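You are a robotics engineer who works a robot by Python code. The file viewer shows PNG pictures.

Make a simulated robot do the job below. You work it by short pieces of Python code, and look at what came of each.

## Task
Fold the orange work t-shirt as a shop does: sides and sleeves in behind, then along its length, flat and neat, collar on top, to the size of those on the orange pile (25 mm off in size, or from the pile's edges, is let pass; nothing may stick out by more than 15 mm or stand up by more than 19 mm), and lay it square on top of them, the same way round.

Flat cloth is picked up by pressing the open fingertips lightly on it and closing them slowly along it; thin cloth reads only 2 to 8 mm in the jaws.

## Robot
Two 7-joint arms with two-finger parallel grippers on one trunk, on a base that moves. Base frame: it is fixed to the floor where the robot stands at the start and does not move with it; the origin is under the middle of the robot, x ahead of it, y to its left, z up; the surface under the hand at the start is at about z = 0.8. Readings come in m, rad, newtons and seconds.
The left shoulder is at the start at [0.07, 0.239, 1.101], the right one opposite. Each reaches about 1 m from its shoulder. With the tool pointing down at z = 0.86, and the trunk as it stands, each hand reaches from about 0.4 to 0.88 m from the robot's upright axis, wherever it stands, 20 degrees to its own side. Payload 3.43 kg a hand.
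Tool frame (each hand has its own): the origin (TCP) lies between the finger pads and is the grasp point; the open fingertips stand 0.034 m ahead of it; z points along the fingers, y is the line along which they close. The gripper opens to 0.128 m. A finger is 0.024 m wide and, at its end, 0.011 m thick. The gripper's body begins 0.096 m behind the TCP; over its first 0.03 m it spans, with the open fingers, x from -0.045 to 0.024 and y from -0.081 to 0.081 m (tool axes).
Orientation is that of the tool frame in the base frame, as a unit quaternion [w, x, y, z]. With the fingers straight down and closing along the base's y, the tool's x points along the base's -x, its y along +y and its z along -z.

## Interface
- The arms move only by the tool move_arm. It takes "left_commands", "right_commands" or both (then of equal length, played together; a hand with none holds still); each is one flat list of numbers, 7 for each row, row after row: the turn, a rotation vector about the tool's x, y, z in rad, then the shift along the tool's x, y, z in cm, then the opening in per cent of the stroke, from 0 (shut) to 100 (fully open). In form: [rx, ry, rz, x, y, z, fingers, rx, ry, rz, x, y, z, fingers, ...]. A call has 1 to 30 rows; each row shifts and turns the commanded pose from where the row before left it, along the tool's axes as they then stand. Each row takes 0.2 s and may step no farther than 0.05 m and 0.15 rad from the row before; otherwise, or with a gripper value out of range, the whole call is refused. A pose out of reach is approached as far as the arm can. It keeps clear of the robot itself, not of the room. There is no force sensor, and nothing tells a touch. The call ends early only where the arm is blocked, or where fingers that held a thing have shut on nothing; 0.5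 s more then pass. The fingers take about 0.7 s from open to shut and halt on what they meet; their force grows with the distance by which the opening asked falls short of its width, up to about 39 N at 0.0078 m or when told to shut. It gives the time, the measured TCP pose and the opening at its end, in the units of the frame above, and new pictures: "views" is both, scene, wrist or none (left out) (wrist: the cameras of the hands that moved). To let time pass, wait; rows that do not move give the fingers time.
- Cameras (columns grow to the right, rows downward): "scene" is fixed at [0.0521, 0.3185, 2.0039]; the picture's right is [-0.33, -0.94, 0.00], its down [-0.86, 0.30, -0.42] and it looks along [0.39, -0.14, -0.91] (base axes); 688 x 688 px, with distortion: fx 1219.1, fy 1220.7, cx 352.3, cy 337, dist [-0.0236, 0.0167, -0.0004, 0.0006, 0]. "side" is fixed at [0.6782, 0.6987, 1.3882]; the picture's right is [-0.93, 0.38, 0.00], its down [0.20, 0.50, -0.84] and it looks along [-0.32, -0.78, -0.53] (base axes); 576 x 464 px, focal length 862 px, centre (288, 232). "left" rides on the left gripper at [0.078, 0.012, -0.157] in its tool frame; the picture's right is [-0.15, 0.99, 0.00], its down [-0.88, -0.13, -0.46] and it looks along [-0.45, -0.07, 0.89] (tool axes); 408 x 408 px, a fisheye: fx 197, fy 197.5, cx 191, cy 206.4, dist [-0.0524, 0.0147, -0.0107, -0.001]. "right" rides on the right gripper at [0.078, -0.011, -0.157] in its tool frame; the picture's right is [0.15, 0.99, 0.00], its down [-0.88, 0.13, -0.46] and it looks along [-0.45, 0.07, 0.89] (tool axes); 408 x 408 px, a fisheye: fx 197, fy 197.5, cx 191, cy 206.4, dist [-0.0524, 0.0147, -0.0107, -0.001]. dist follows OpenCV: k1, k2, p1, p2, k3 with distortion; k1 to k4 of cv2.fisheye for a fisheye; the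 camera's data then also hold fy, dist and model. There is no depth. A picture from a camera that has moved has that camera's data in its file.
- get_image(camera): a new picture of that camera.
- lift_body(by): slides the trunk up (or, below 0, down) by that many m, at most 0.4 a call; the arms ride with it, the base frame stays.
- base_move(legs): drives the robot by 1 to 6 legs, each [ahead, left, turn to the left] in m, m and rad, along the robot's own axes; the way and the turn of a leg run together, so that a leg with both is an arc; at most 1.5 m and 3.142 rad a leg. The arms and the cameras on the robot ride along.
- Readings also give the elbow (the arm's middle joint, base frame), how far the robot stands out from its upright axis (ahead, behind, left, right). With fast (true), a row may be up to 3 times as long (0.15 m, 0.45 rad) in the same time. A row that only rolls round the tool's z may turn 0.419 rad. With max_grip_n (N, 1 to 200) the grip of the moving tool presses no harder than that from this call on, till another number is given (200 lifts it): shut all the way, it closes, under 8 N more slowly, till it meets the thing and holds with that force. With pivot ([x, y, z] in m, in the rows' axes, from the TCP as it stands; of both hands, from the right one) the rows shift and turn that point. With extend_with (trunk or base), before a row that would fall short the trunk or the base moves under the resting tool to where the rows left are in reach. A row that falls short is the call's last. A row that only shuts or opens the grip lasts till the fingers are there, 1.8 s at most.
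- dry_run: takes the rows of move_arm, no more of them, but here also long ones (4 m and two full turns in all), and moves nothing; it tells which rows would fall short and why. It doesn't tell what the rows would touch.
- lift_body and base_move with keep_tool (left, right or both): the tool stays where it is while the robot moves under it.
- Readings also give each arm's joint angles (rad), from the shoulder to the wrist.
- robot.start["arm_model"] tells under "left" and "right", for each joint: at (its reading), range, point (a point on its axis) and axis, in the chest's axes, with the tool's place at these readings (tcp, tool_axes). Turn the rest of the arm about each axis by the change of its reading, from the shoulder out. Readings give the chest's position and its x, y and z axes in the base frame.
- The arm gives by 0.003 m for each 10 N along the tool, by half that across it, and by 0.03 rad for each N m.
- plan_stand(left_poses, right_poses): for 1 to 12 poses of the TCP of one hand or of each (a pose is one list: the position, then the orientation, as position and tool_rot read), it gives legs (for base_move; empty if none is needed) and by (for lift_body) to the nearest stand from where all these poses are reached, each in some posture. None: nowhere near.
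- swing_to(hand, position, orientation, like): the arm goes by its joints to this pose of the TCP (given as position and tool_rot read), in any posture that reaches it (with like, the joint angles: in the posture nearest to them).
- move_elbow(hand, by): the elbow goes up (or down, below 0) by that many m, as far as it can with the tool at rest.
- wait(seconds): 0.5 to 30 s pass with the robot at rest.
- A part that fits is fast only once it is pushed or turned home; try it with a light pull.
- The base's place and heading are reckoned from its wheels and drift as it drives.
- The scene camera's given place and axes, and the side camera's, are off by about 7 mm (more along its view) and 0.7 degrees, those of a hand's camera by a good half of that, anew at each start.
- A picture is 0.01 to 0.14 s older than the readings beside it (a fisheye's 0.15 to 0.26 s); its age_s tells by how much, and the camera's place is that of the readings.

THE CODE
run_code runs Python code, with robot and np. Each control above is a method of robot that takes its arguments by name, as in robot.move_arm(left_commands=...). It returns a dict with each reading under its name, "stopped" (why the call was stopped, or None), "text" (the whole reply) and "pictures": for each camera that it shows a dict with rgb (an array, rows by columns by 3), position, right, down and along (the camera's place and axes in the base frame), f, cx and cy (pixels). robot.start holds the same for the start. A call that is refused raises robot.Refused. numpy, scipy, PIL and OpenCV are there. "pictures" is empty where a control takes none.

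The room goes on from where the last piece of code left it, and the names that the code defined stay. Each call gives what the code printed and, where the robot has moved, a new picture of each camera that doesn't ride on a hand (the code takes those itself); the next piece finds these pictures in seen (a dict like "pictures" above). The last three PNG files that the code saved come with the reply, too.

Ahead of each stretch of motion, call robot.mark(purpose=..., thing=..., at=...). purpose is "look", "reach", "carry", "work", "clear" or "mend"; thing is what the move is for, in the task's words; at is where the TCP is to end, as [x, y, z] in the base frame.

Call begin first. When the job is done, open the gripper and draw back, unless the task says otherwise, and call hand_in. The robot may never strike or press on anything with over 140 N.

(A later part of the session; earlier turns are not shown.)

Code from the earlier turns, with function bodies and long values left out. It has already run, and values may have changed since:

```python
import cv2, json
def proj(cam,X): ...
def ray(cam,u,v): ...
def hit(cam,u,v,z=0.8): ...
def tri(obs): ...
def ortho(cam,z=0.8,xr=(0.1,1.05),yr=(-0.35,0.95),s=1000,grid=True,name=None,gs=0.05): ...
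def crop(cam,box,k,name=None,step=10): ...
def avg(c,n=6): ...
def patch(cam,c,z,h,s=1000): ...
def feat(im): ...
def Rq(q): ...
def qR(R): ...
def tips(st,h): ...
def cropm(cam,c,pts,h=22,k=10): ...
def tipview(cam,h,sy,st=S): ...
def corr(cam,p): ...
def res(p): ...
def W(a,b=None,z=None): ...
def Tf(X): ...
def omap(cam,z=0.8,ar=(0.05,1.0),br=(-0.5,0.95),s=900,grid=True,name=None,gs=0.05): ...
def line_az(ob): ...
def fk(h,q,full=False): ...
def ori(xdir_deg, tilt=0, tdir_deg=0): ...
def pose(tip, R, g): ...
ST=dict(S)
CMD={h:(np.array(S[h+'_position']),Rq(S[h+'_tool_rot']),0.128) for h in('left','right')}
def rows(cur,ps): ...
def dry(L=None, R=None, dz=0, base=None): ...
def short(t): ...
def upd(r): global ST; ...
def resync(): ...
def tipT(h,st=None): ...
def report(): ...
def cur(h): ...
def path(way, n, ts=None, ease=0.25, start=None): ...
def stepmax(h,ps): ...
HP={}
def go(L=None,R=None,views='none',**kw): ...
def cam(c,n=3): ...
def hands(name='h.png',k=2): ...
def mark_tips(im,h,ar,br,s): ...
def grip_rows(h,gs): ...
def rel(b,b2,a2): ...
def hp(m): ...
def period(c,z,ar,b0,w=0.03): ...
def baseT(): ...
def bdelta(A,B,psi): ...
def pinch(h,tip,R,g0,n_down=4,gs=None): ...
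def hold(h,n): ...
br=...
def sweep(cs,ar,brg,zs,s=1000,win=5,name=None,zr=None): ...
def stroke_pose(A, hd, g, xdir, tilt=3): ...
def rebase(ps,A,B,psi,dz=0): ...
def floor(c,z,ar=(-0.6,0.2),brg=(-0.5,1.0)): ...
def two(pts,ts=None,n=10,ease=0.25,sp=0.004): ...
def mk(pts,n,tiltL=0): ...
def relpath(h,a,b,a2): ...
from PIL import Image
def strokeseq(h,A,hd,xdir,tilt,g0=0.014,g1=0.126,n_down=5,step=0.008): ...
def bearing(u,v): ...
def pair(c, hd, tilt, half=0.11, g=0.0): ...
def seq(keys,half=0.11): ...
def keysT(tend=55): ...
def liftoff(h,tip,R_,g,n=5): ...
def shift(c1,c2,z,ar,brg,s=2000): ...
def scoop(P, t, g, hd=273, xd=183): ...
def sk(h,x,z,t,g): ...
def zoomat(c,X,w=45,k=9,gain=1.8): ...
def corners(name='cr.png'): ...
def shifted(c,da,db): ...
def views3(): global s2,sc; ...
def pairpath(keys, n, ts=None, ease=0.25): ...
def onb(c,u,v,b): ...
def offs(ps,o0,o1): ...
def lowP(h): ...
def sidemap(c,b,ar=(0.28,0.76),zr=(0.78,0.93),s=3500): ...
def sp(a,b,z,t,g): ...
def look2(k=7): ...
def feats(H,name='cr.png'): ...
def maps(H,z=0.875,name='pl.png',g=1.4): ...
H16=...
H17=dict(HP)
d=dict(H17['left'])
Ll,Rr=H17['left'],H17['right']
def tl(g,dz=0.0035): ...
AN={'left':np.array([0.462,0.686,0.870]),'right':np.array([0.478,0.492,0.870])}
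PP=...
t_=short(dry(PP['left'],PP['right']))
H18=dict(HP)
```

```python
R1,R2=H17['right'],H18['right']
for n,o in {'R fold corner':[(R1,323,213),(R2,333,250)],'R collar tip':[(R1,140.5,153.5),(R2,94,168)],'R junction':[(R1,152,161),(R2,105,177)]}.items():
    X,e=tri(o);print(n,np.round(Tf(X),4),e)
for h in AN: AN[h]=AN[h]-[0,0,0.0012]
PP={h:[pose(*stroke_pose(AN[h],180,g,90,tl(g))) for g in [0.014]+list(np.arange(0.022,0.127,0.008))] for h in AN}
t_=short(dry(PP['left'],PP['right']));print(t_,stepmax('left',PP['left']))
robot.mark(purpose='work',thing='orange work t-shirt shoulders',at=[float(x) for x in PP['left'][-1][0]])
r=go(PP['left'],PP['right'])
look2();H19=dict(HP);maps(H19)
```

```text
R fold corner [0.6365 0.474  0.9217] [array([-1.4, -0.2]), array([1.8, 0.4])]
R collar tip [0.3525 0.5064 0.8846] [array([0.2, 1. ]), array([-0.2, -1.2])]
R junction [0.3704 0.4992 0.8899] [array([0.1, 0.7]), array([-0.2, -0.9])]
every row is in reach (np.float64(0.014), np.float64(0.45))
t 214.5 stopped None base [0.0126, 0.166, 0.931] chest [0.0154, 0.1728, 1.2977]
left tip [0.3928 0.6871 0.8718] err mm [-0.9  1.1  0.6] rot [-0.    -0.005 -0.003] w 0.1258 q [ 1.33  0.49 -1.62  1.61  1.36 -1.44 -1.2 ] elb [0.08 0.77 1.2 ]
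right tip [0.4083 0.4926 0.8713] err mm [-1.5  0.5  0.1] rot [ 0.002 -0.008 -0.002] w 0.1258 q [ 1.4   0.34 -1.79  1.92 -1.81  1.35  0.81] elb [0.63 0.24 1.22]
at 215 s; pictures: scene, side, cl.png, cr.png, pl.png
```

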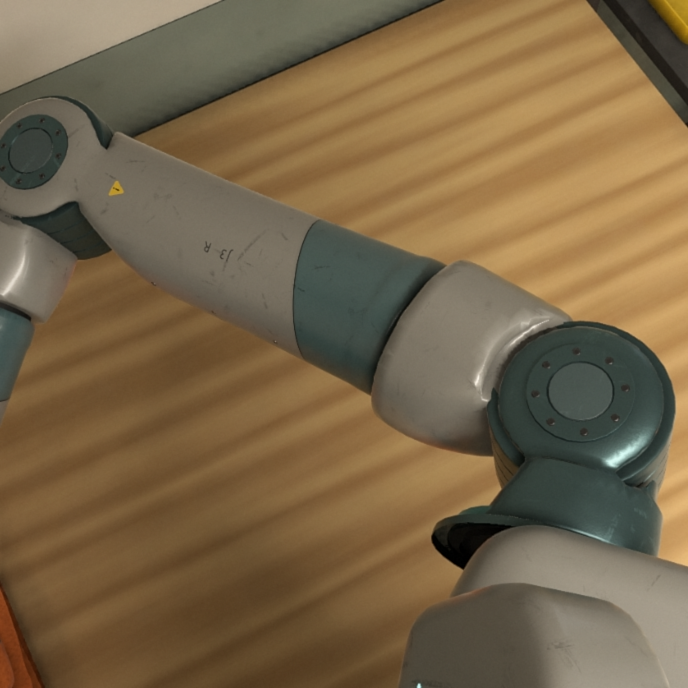

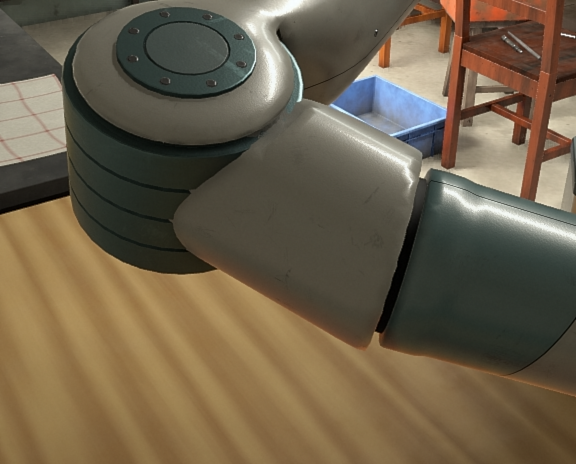

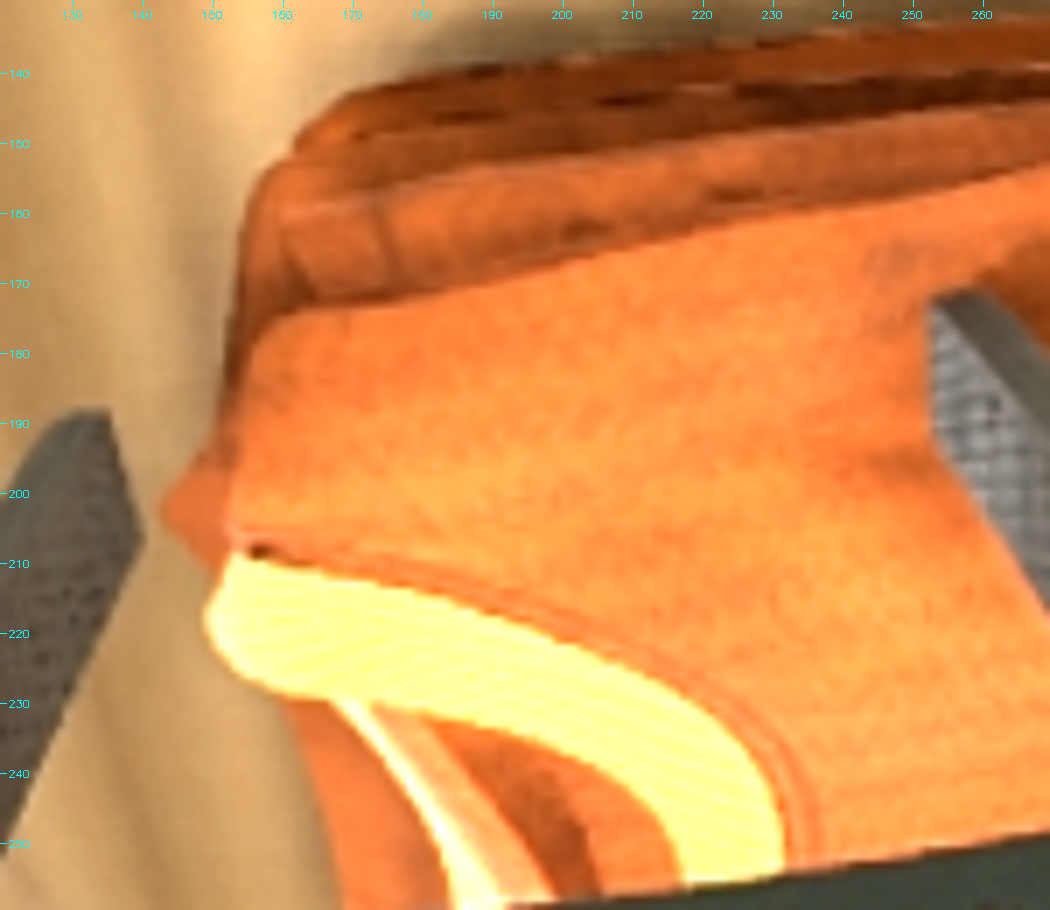

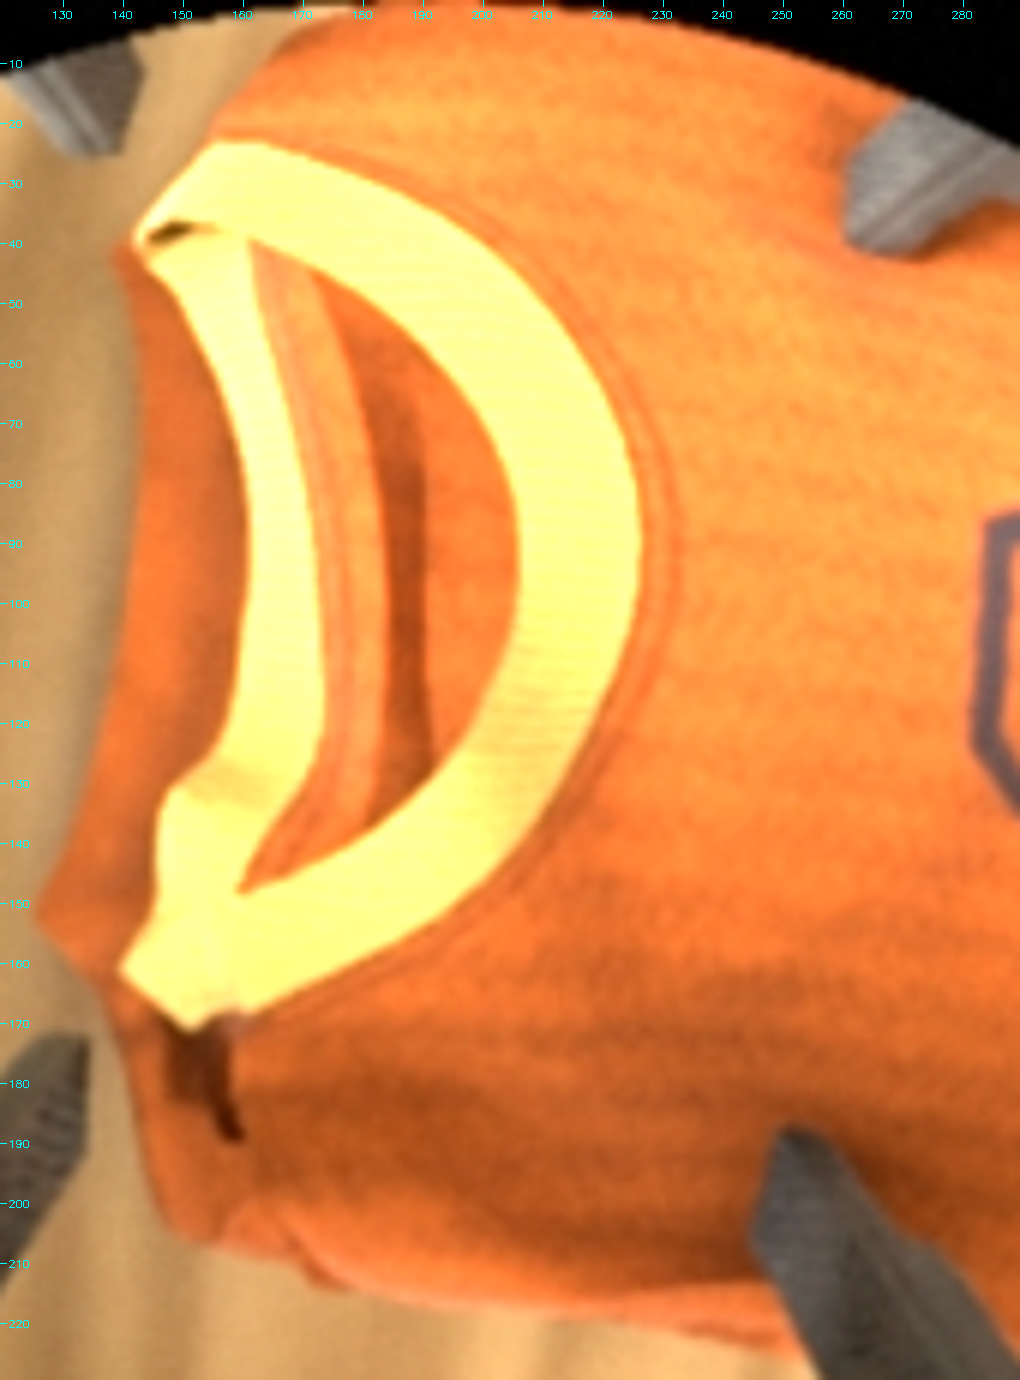

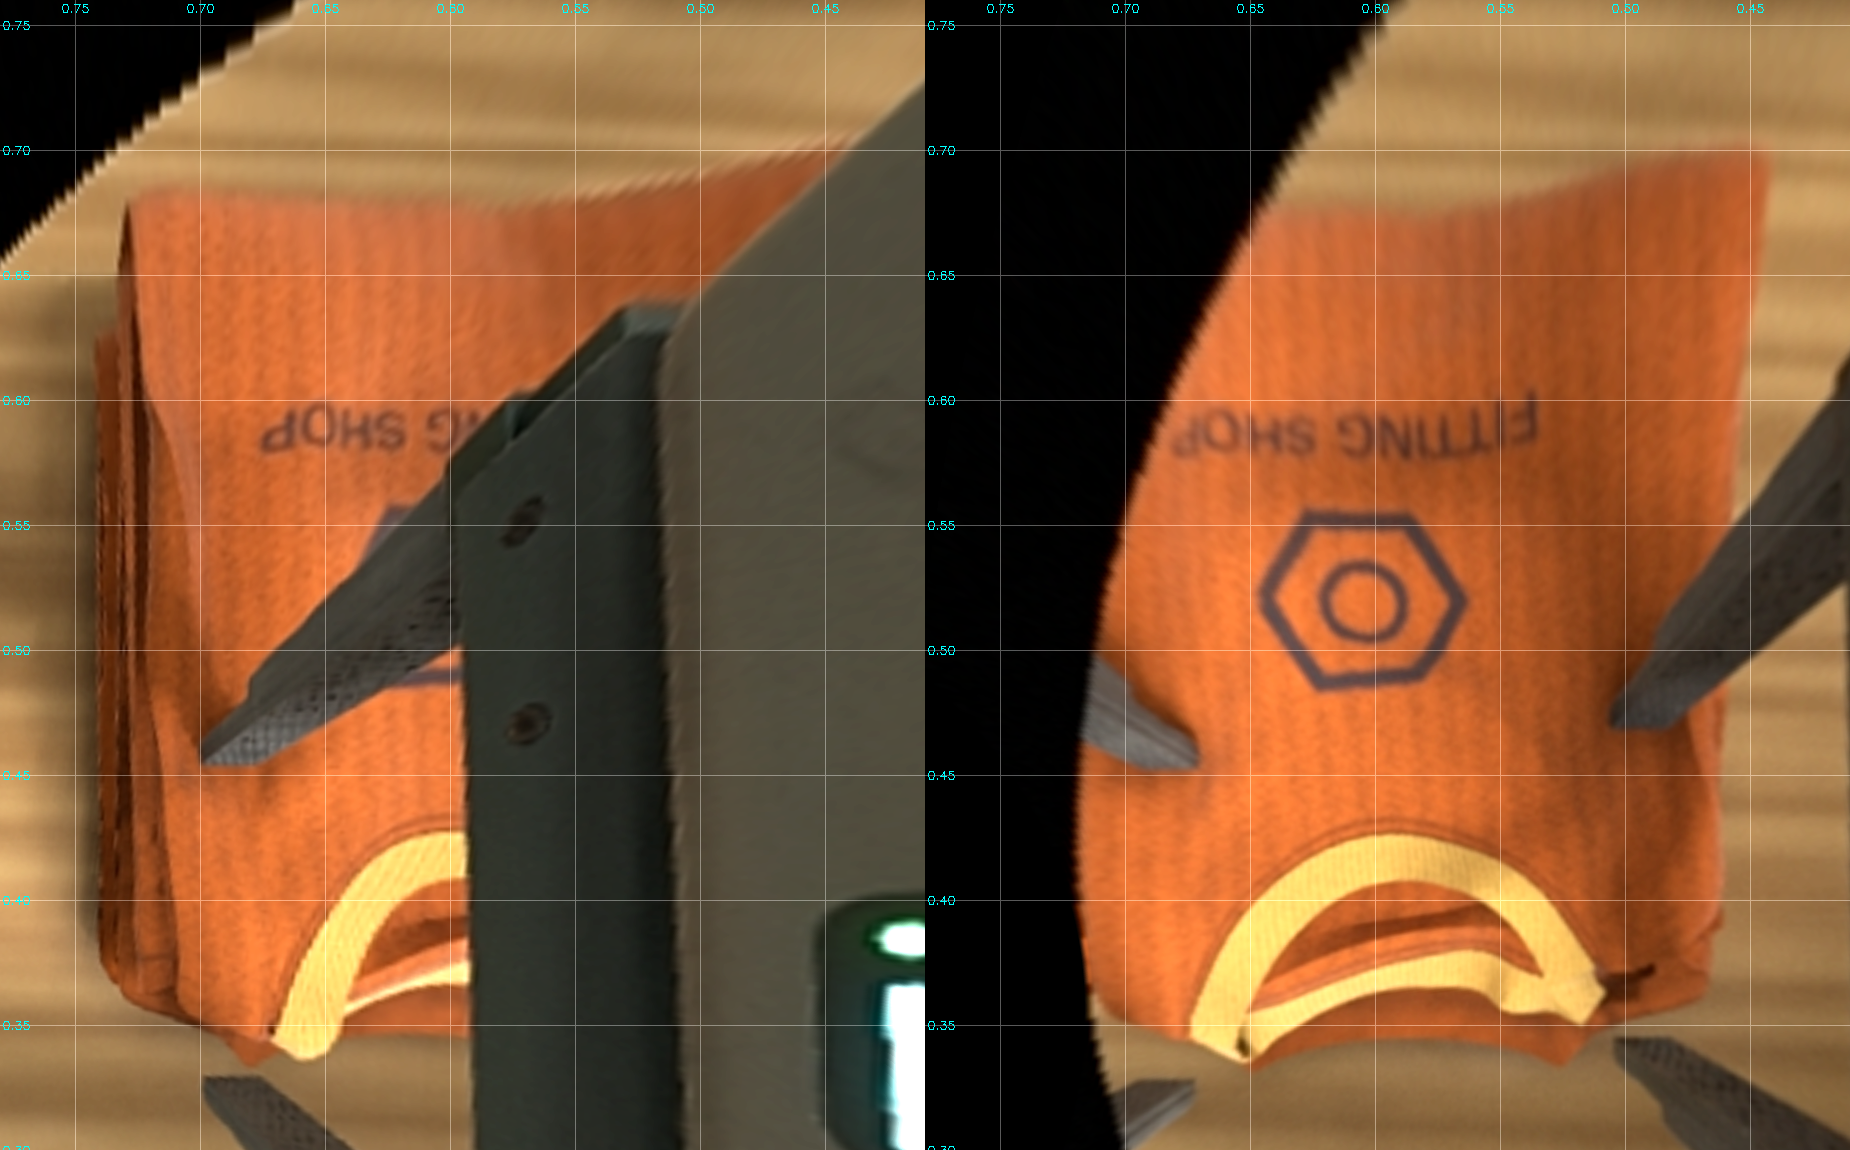

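```python
def up(h,dz): c=cur(h);return (c[0]+[0,0,dz],c[1],c[2])
W1={'left':(np.array([0.44,0.70,0.95]),ori(90,3,0),0.07),'right':(np.array([0.45,0.49,0.95]),ori(90,0,0),0.07)}
W2={'left':(np.array([0.565,0.708,0.945]),ori(90,8,0),0.014),'right':(np.array([0.565,0.487,0.945]),ori(90,4,0),0.014)}
PP={h:path([cur(h),up(h,0.03),W1[h],W2[h]],14,ease=0.3) for h in W1}
t_=short(dry(PP['left'],PP['right']));print(t_,stepmax('left',PP['left']))
ext={'left':[pose(*stroke_pose([0.55,0.708,0.869],0,g,90,4)) for g in(0.014,0.126)],'right':[pose(*stroke_pose([0.55,0.487,0.869],0,g,90,4)) for g in(0.014,0.126)]}
print(short(dry(PP['left']+ext['left'],PP['right']+ext['right'])))
robot.mark(purpose='reach',thing='orange work t-shirt fold end',at=[float(x) for x in PP['right'][-1][0]])
r=go(PP['left'][:7],PP['right'][:7])
H20={h:cam(h,8) for h in('left','right')}
r=go(PP['left'][7:],PP['right'][7:])
H21={h:cam(h,8) for h in('left','right')}
Image.fromarray(br(np.hstack([cv2.resize(H21[h]['rgb'],None,fx=2.3,fy=2.3,interpolation=cv2.INTER_CUBIC) for h in('left','right')]),1.3)).save('h.png')
maps(H21)
Z,Q=sweep([H20['left'],H20['right'],H21['right'],H21['left']],(0.30,0.72),(0.43,0.76),np.arange(0.84,0.925,0.002),name='sw.png')
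```

```text
every row is in reach (np.float64(0.027), np.float64(2.43))
every row is in reach
t 217.1 stopped None base [0.0126, 0.166, 0.931] chest [0.0157, 0.173, 1.297]
left tip [0.4497 0.7022 0.9504] err mm [-1.   0.9  0.4] rot [-0.002  0.002 -0.003] w 0.064 q [ 1.44  0.45 -1.56  1.53  1.43 -1.46 -1.25] elb [0.1  0.77 1.24]
right tip [0.4564 0.4904 0.9501] err mm [-2.1  0.7  0.1] rot [-0.002 -0.    -0.   ] w 0.0648 q [ 1.52  0.42 -1.72  1.94 -1.68  1.44  0.73] elb [0.65 0.22 1.27]
t 219.9 stopped None base [0.0126, 0.166, 0.931] chest [0.0165, 0.173, 1.3]
left tip [0.5637 0.7094 0.9459] err mm [-1.3  1.4  0.9] rot [ 0.     0.    -0.004] w 0.0141 q [ 1.42  0.22 -1.52  1.13  1.4  -1.38 -1.43] elb [0.18 0.72 1.24]
right tip [0.5624 0.4882 0.945 ] err mm [-2.6  1.3 -0. ] rot [-0.001  0.    -0.001] w 0.0137 q [ 1.53  0.52 -1.74  1.79 -1.71  1.42  0.49] elb [0.66 0.18 1.28]
at 220 s; pictures: scene, side, h.png, pl.png, sw.png
```

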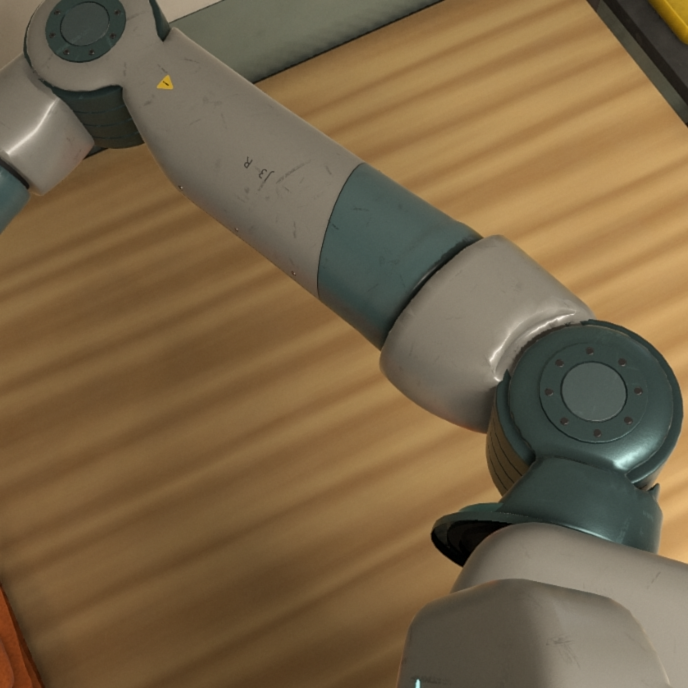

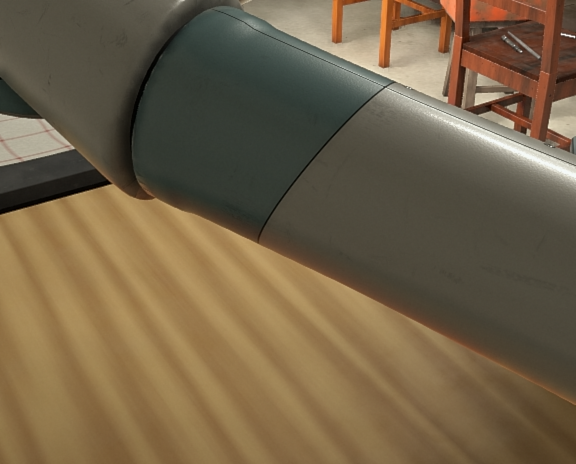

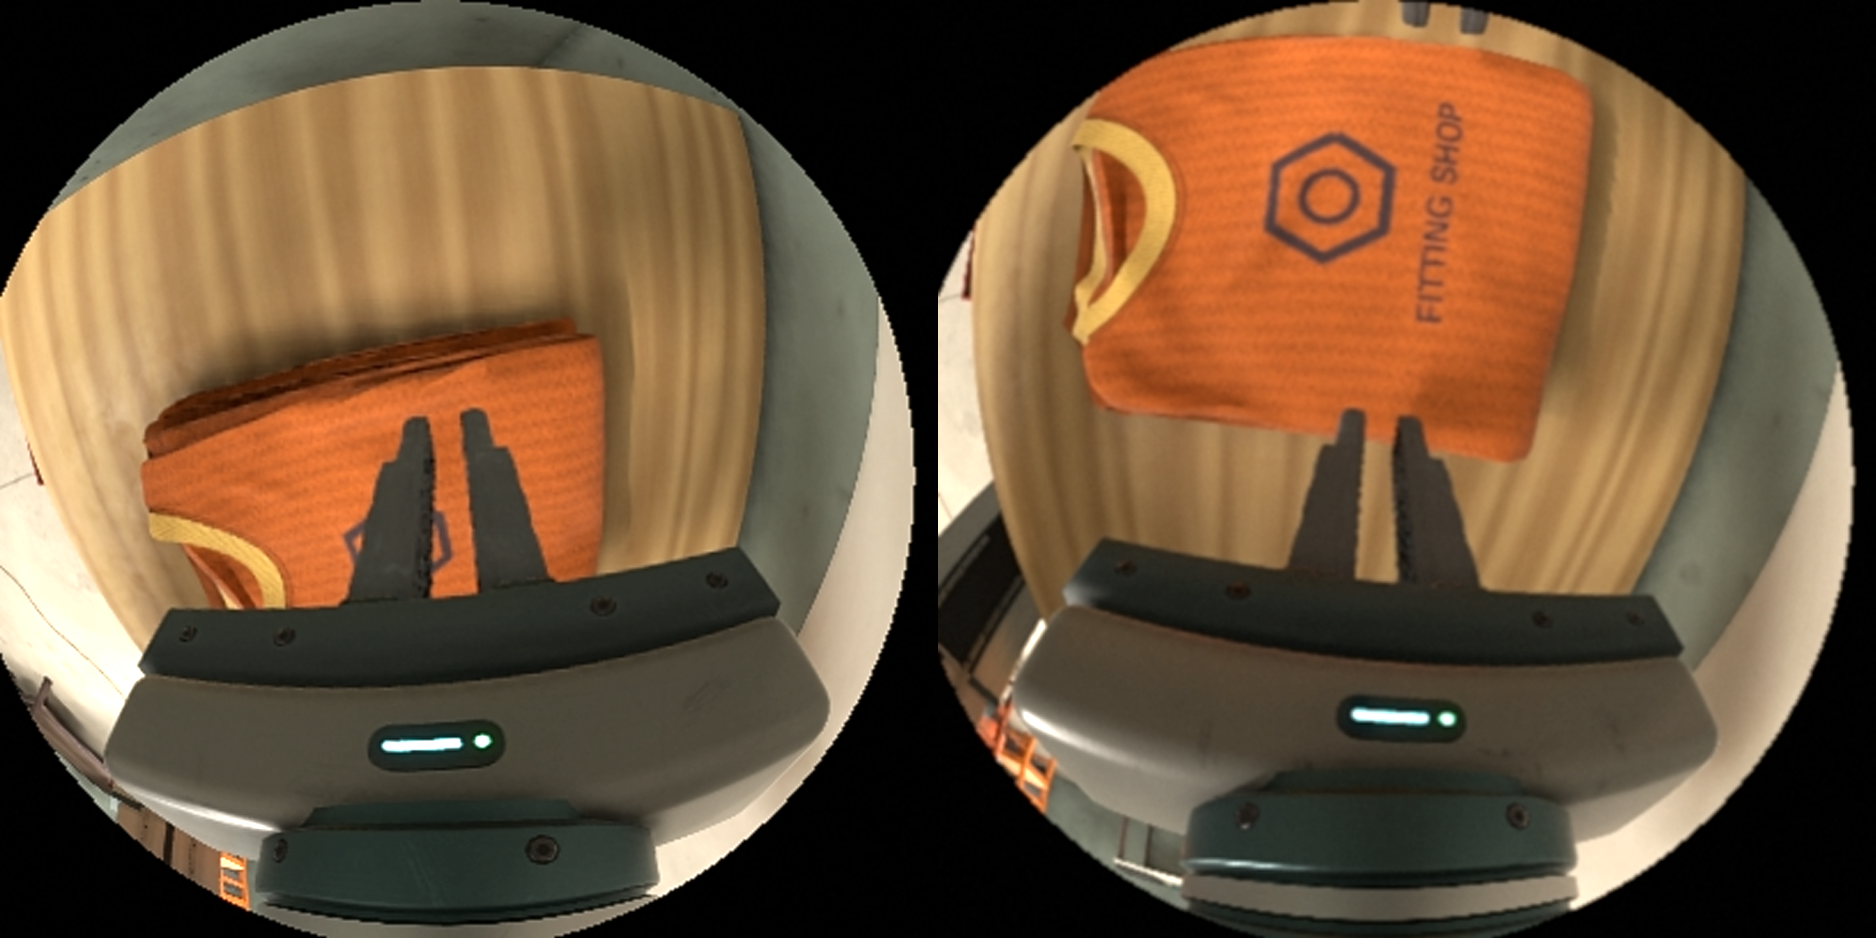

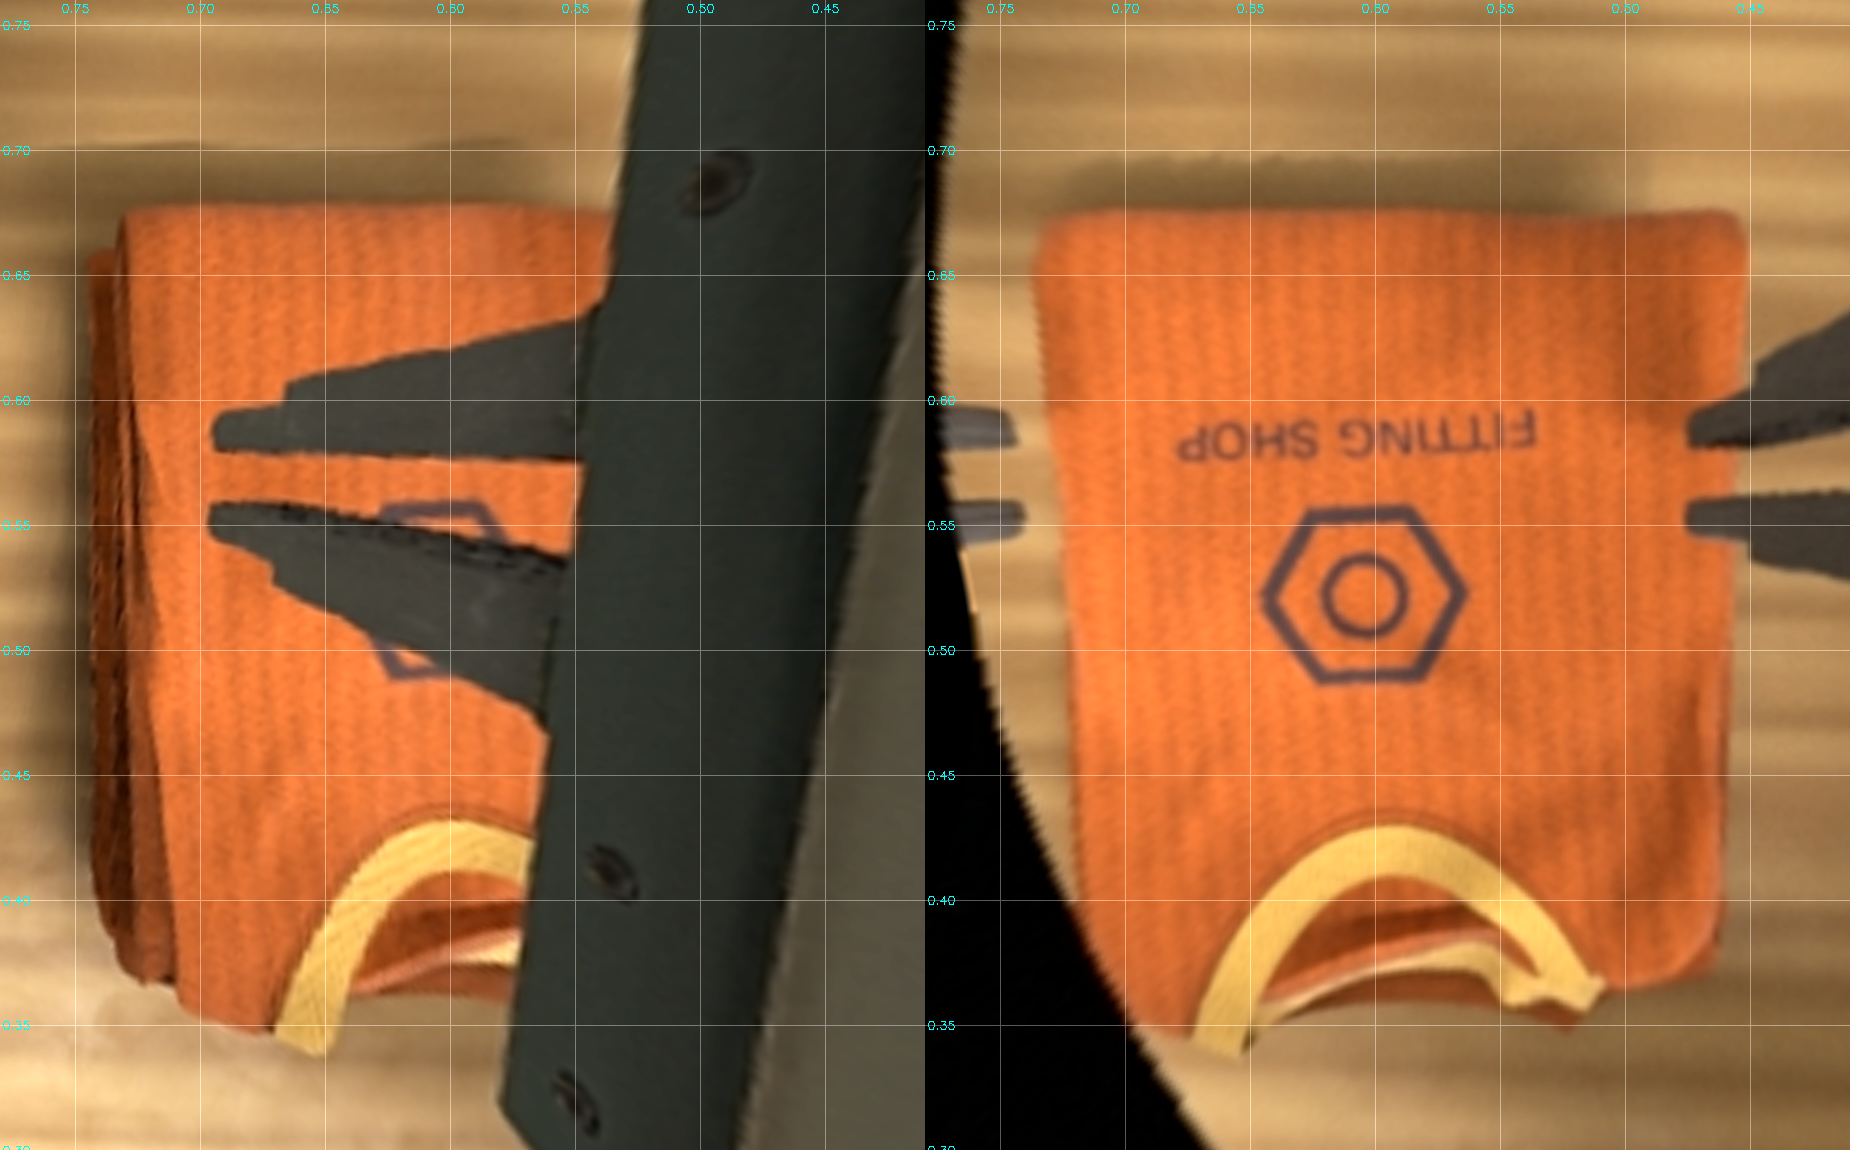

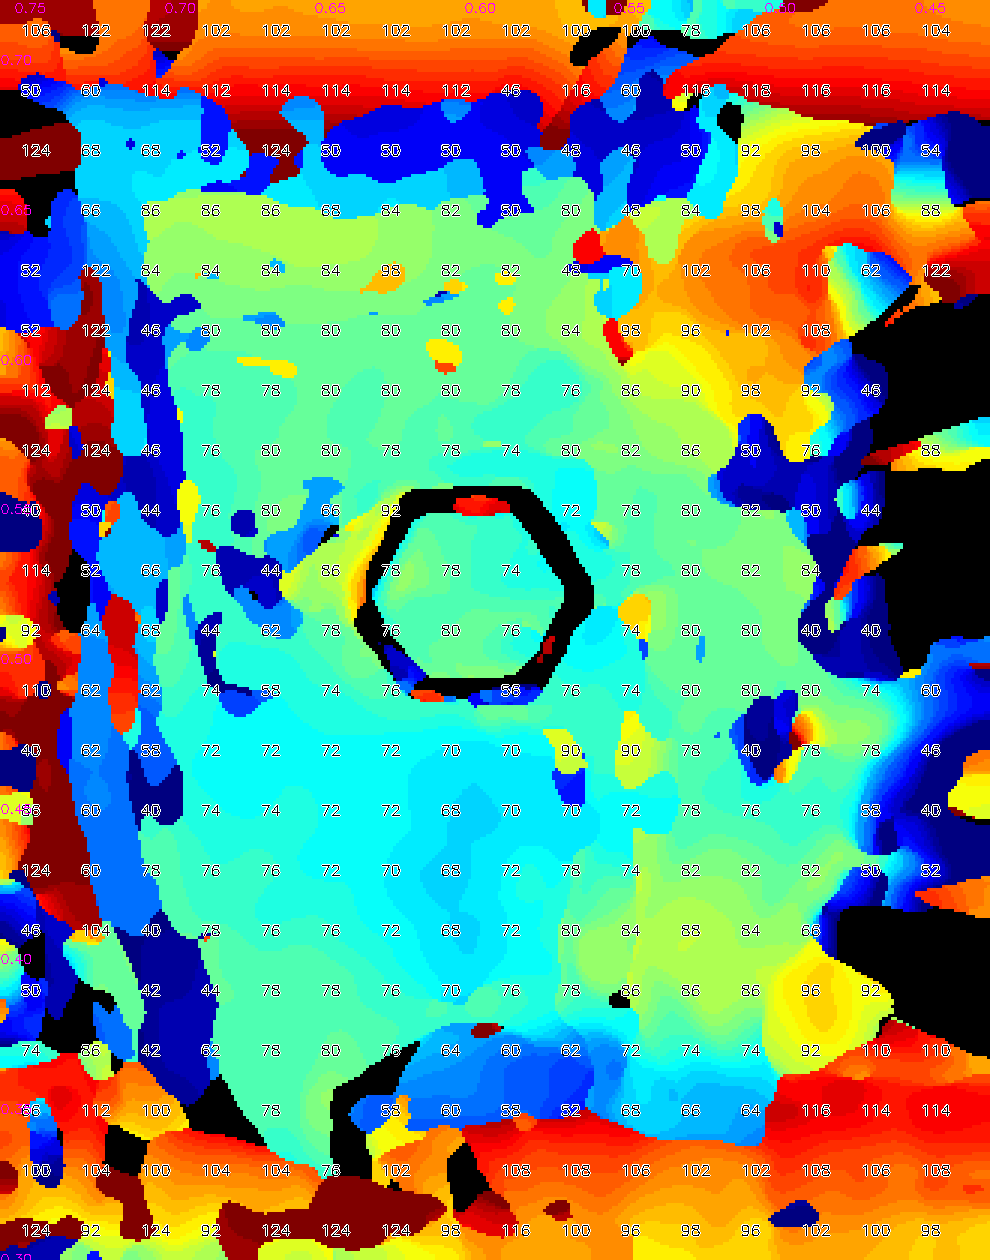

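```python
AN={'left':np.array([0.552,0.708,0.8668]),'right':np.array([0.552,0.482,0.8668])}
PP={h:path([cur(h),stroke_pose(AN[h],0,0.014,90,tl(0.014))],6,ease=0.45) for h in AN}
P2={h:[pose(*stroke_pose(AN[h],0,g,90,tl(g))) for g in list(np.arange(0.021,0.127,0.007))] for h in AN}
t_=short(dry(PP['left']+P2['left'],PP['right']+P2['right']));print(t_,stepmax('left',PP['left']))
robot.mark(purpose='work',thing='orange work t-shirt fold end',at=[float(x) for x in P2['right'][-1][0]])
r=go(PP['left'],PP['right'])
ez={h:(Tf(np.array(ST[h+'_position']))-Tf(CMD[h][0]))[2] for h in AN};print(ez)
if min(ez.values())>0.0002 and max(ez.values())<0.004:
    r=go(P2['left'],P2['right'])
for h in('left','right'): HP[h]=cam(h,8)
H22=dict(HP)
Image.fromarray(br(np.hstack([cv2.resize(HP[h]['rgb'],None,fx=2.3,fy=2.3,interpolation=cv2.INTER_CUBIC) for h in('left','right')]),1.3)).save('h.png')
maps(H22)
```

```text
left hand would fall short: row 22 (row 22: the arm is stretched; short by 0.003 m and 0.0 rad; the last pose is in reach with the trunk moved by -0.05 m) (np.float64(0.008), np.float64(1.85))
t 221.5 stopped None base [0.0126, 0.166, 0.931] chest [0.0162, 0.1724, 1.2976]
left tip [0.5637 0.7097 0.871 ] err mm [-0.9  1.7  2.9] rot [-0.    -0.003 -0.004] w 0.0137 q [ 1.34  0.17 -1.57  1.    1.39 -1.31 -1.49] elb [0.2 0.7 1.2]
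right tip [0.5625 0.4839 0.871 ] err mm [-2.   1.8  2.9] rot [ 0.003 -0.001 -0.001] w 0.0137 q [ 1.44  0.5  -1.82  1.77 -1.84  1.34  0.53] elb [0.66 0.18 1.24]
{'left': np.float64(0.00287964976663313), 'right': np.float64(0.00287964976663313)}
t 225.5 stopped None base [0.0126, 0.166, 0.931] chest [0.0166, 0.1718, 1.2956]
left tip [0.6161 0.7096 0.8702] err mm [-4.1  1.5  1. ] rot [ 0.002  0.009 -0.002] w 0.1258 q [ 1.34 -0.26 -1.31  0.14  1.23 -1.37 -1.94] elb [0.31 0.56 1.21]
right tip [0.6171 0.483  0.8707] err mm [-3.   1.1  1.5] rot [-0.002  0.008 -0.   ] w 0.1262 q [ 1.44  0.55 -1.78  1.61 -1.73  1.31  0.29] elb [0.66 0.16 1.24]
at 227 s; pictures: scene, side, h.png, pl.png
```

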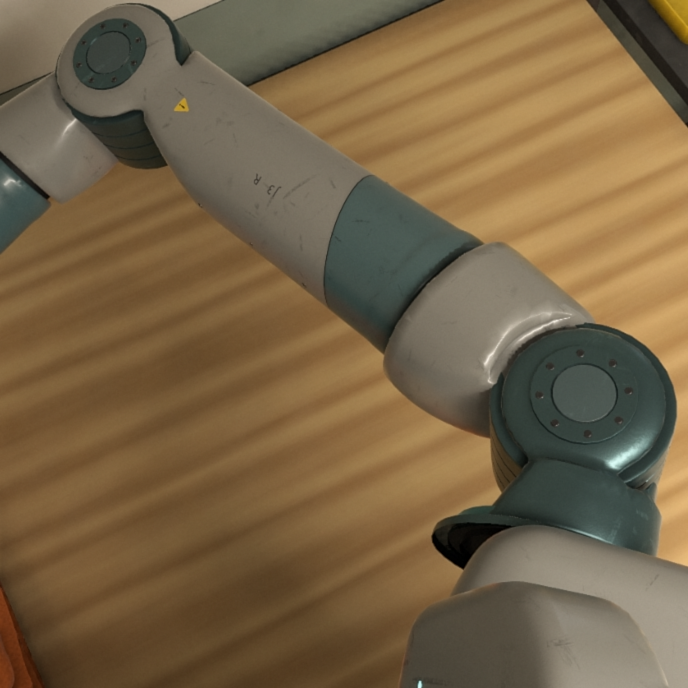

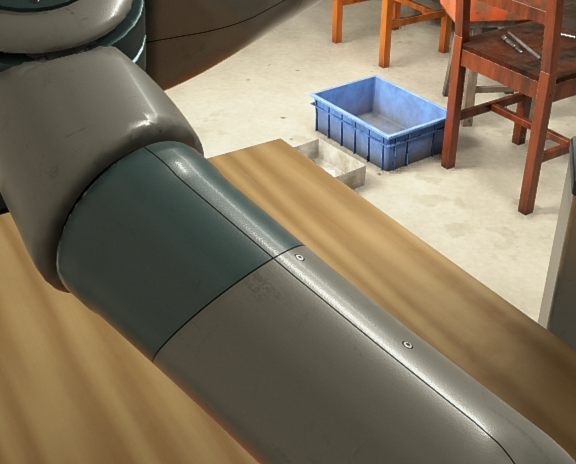

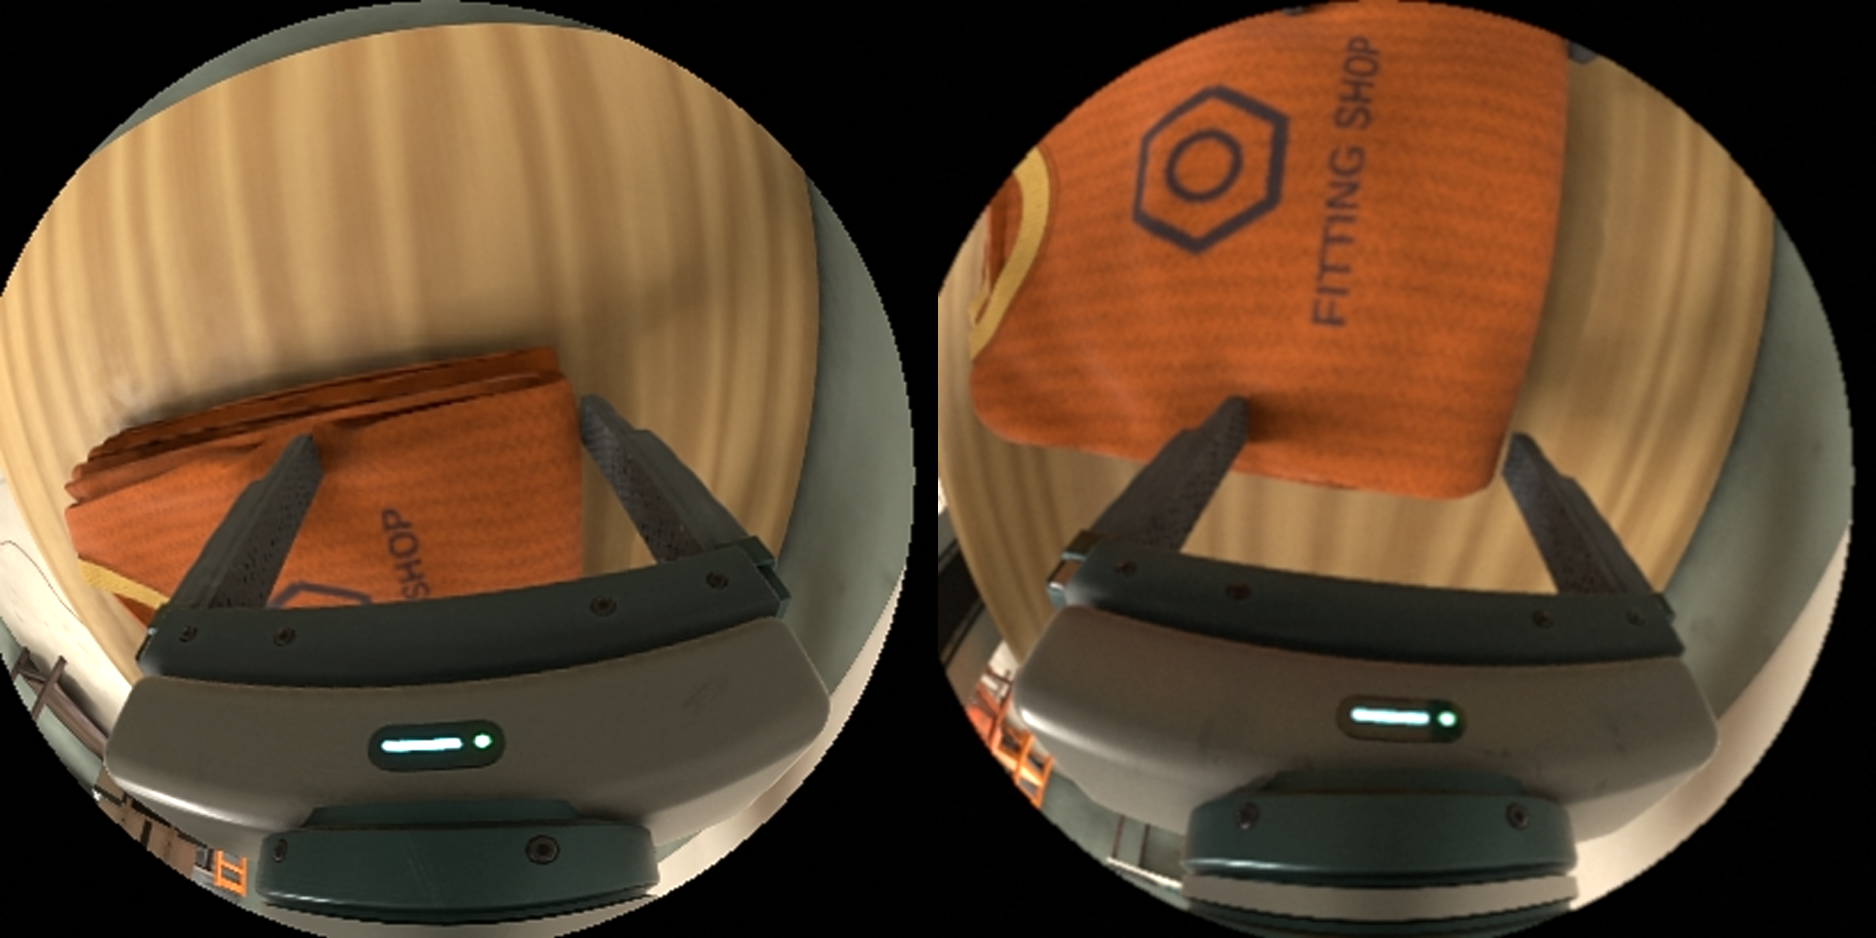

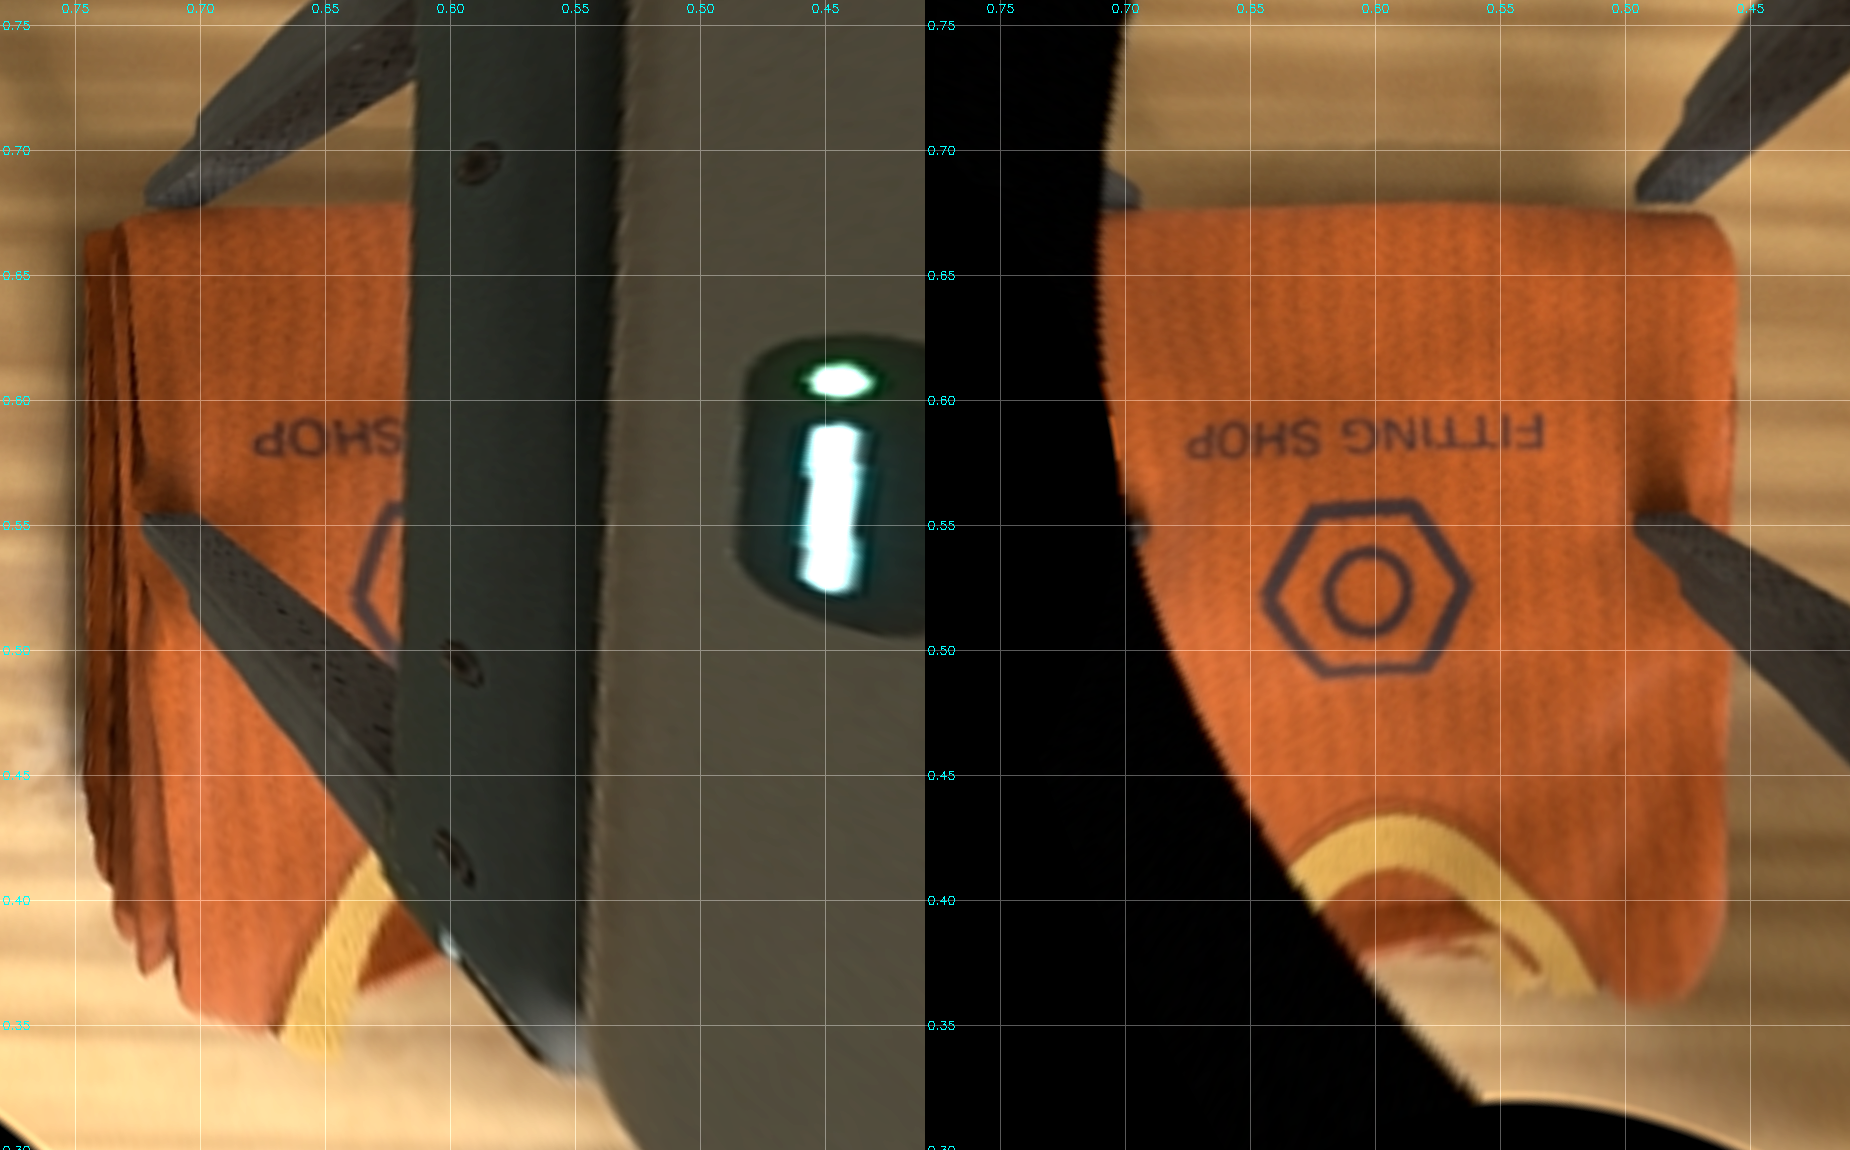

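```python
W1={'left':(np.array([0.59,0.71,0.955]),ori(90,8,0),0.10),'right':(np.array([0.595,0.484,0.955]),ori(90,2,0),0.10)}
PP={h:path([cur(h),(cur(h)[0]+[-0.002,0,0.035],cur(h)[1],cur(h)[2]),W1[h]],6,ease=0.35) for h in W1}
t_=short(dry(PP['left'],PP['right']));print(t_,stepmax('left',PP['left']))
robot.mark(purpose='clear',thing='orange work t-shirt',at=[float(x) for x in PP['right'][-1][0]])
r=go(PP['left'],PP['right'])
H23={h:cam(h,8) for h in('left','right')}
W2={'left':(np.array([0.47,0.72,0.96]),ori(90,4,0),0.10),'right':(np.array([0.47,0.478,0.96]),ori(90,0,0),0.10)}
PP={h:path([cur(h),W2[h]],6,ease=0.35) for h in W1}
r=go(PP['left'],PP['right'])
H24={h:cam(h,8) for h in('left','right')}
Image.fromarray(br(np.hstack([cv2.resize(H23[h]['rgb'],None,fx=2.3,fy=2.3,interpolation=cv2.INTER_CUBIC) for h in('left','right')]),1.3)).save('h.png')
Image.fromarray(br(np.hstack([omap(H['right'],0.88,(0.30,0.76),(0.41,0.78),2500,gs=0.05) for H in (H23,H24)]),1.4)).save('pl.png')
Z,Q=sweep([H23['left'],H23['right'],H24['right'],H24['left']],(0.30,0.72),(0.43,0.76),np.arange(0.85,0.925,0.002),name='sw.png')
```

```text
every row is in reach (np.float64(0.038), np.float64(2.19))
t 228.5 stopped None base [0.0126, 0.166, 0.931] chest [0.017, 0.1728, 1.2959]
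left tip [0.5832 0.71   0.9556] err mm [-6.9 -0.   0.6] rot [-0.001 -0.002  0.003] w 0.0995 q [ 1.33  0.15 -1.26  1.04  1.22 -1.53 -1.5 ] elb [0.2 0.7 1.2]
right tip [0.5937 0.485  0.9546] err mm [-1.2  1.  -0.4] rot [ 0.     0.001 -0.002] w 0.1003 q [ 1.55  0.56 -1.73  1.73 -1.65  1.42  0.38] elb [0.67 0.16 1.28]
t 230.3 stopped None base [0.0126, 0.166, 0.931] chest [0.0159, 0.1729, 1.2922]
left tip [0.4629 0.7205 0.9603] err mm [-7.2  0.6  0.3] rot [-0.002 -0.002 -0.001] w 0.0995 q [ 1.3   0.42 -1.28  1.46  1.28 -1.64 -1.35] elb [0.11 0.76 1.19]
right tip [0.4679 0.4797 0.96  ] err mm [-2.2  1.8  0. ] rot [-0.002 -0.004 -0.   ] w 0.1003 q [ 1.56  0.46 -1.73  1.96 -1.65  1.43  0.71] elb [0.65 0.2  1.28]
at 230 s; pictures: scene, side, h.png, pl.png, sw.png
```

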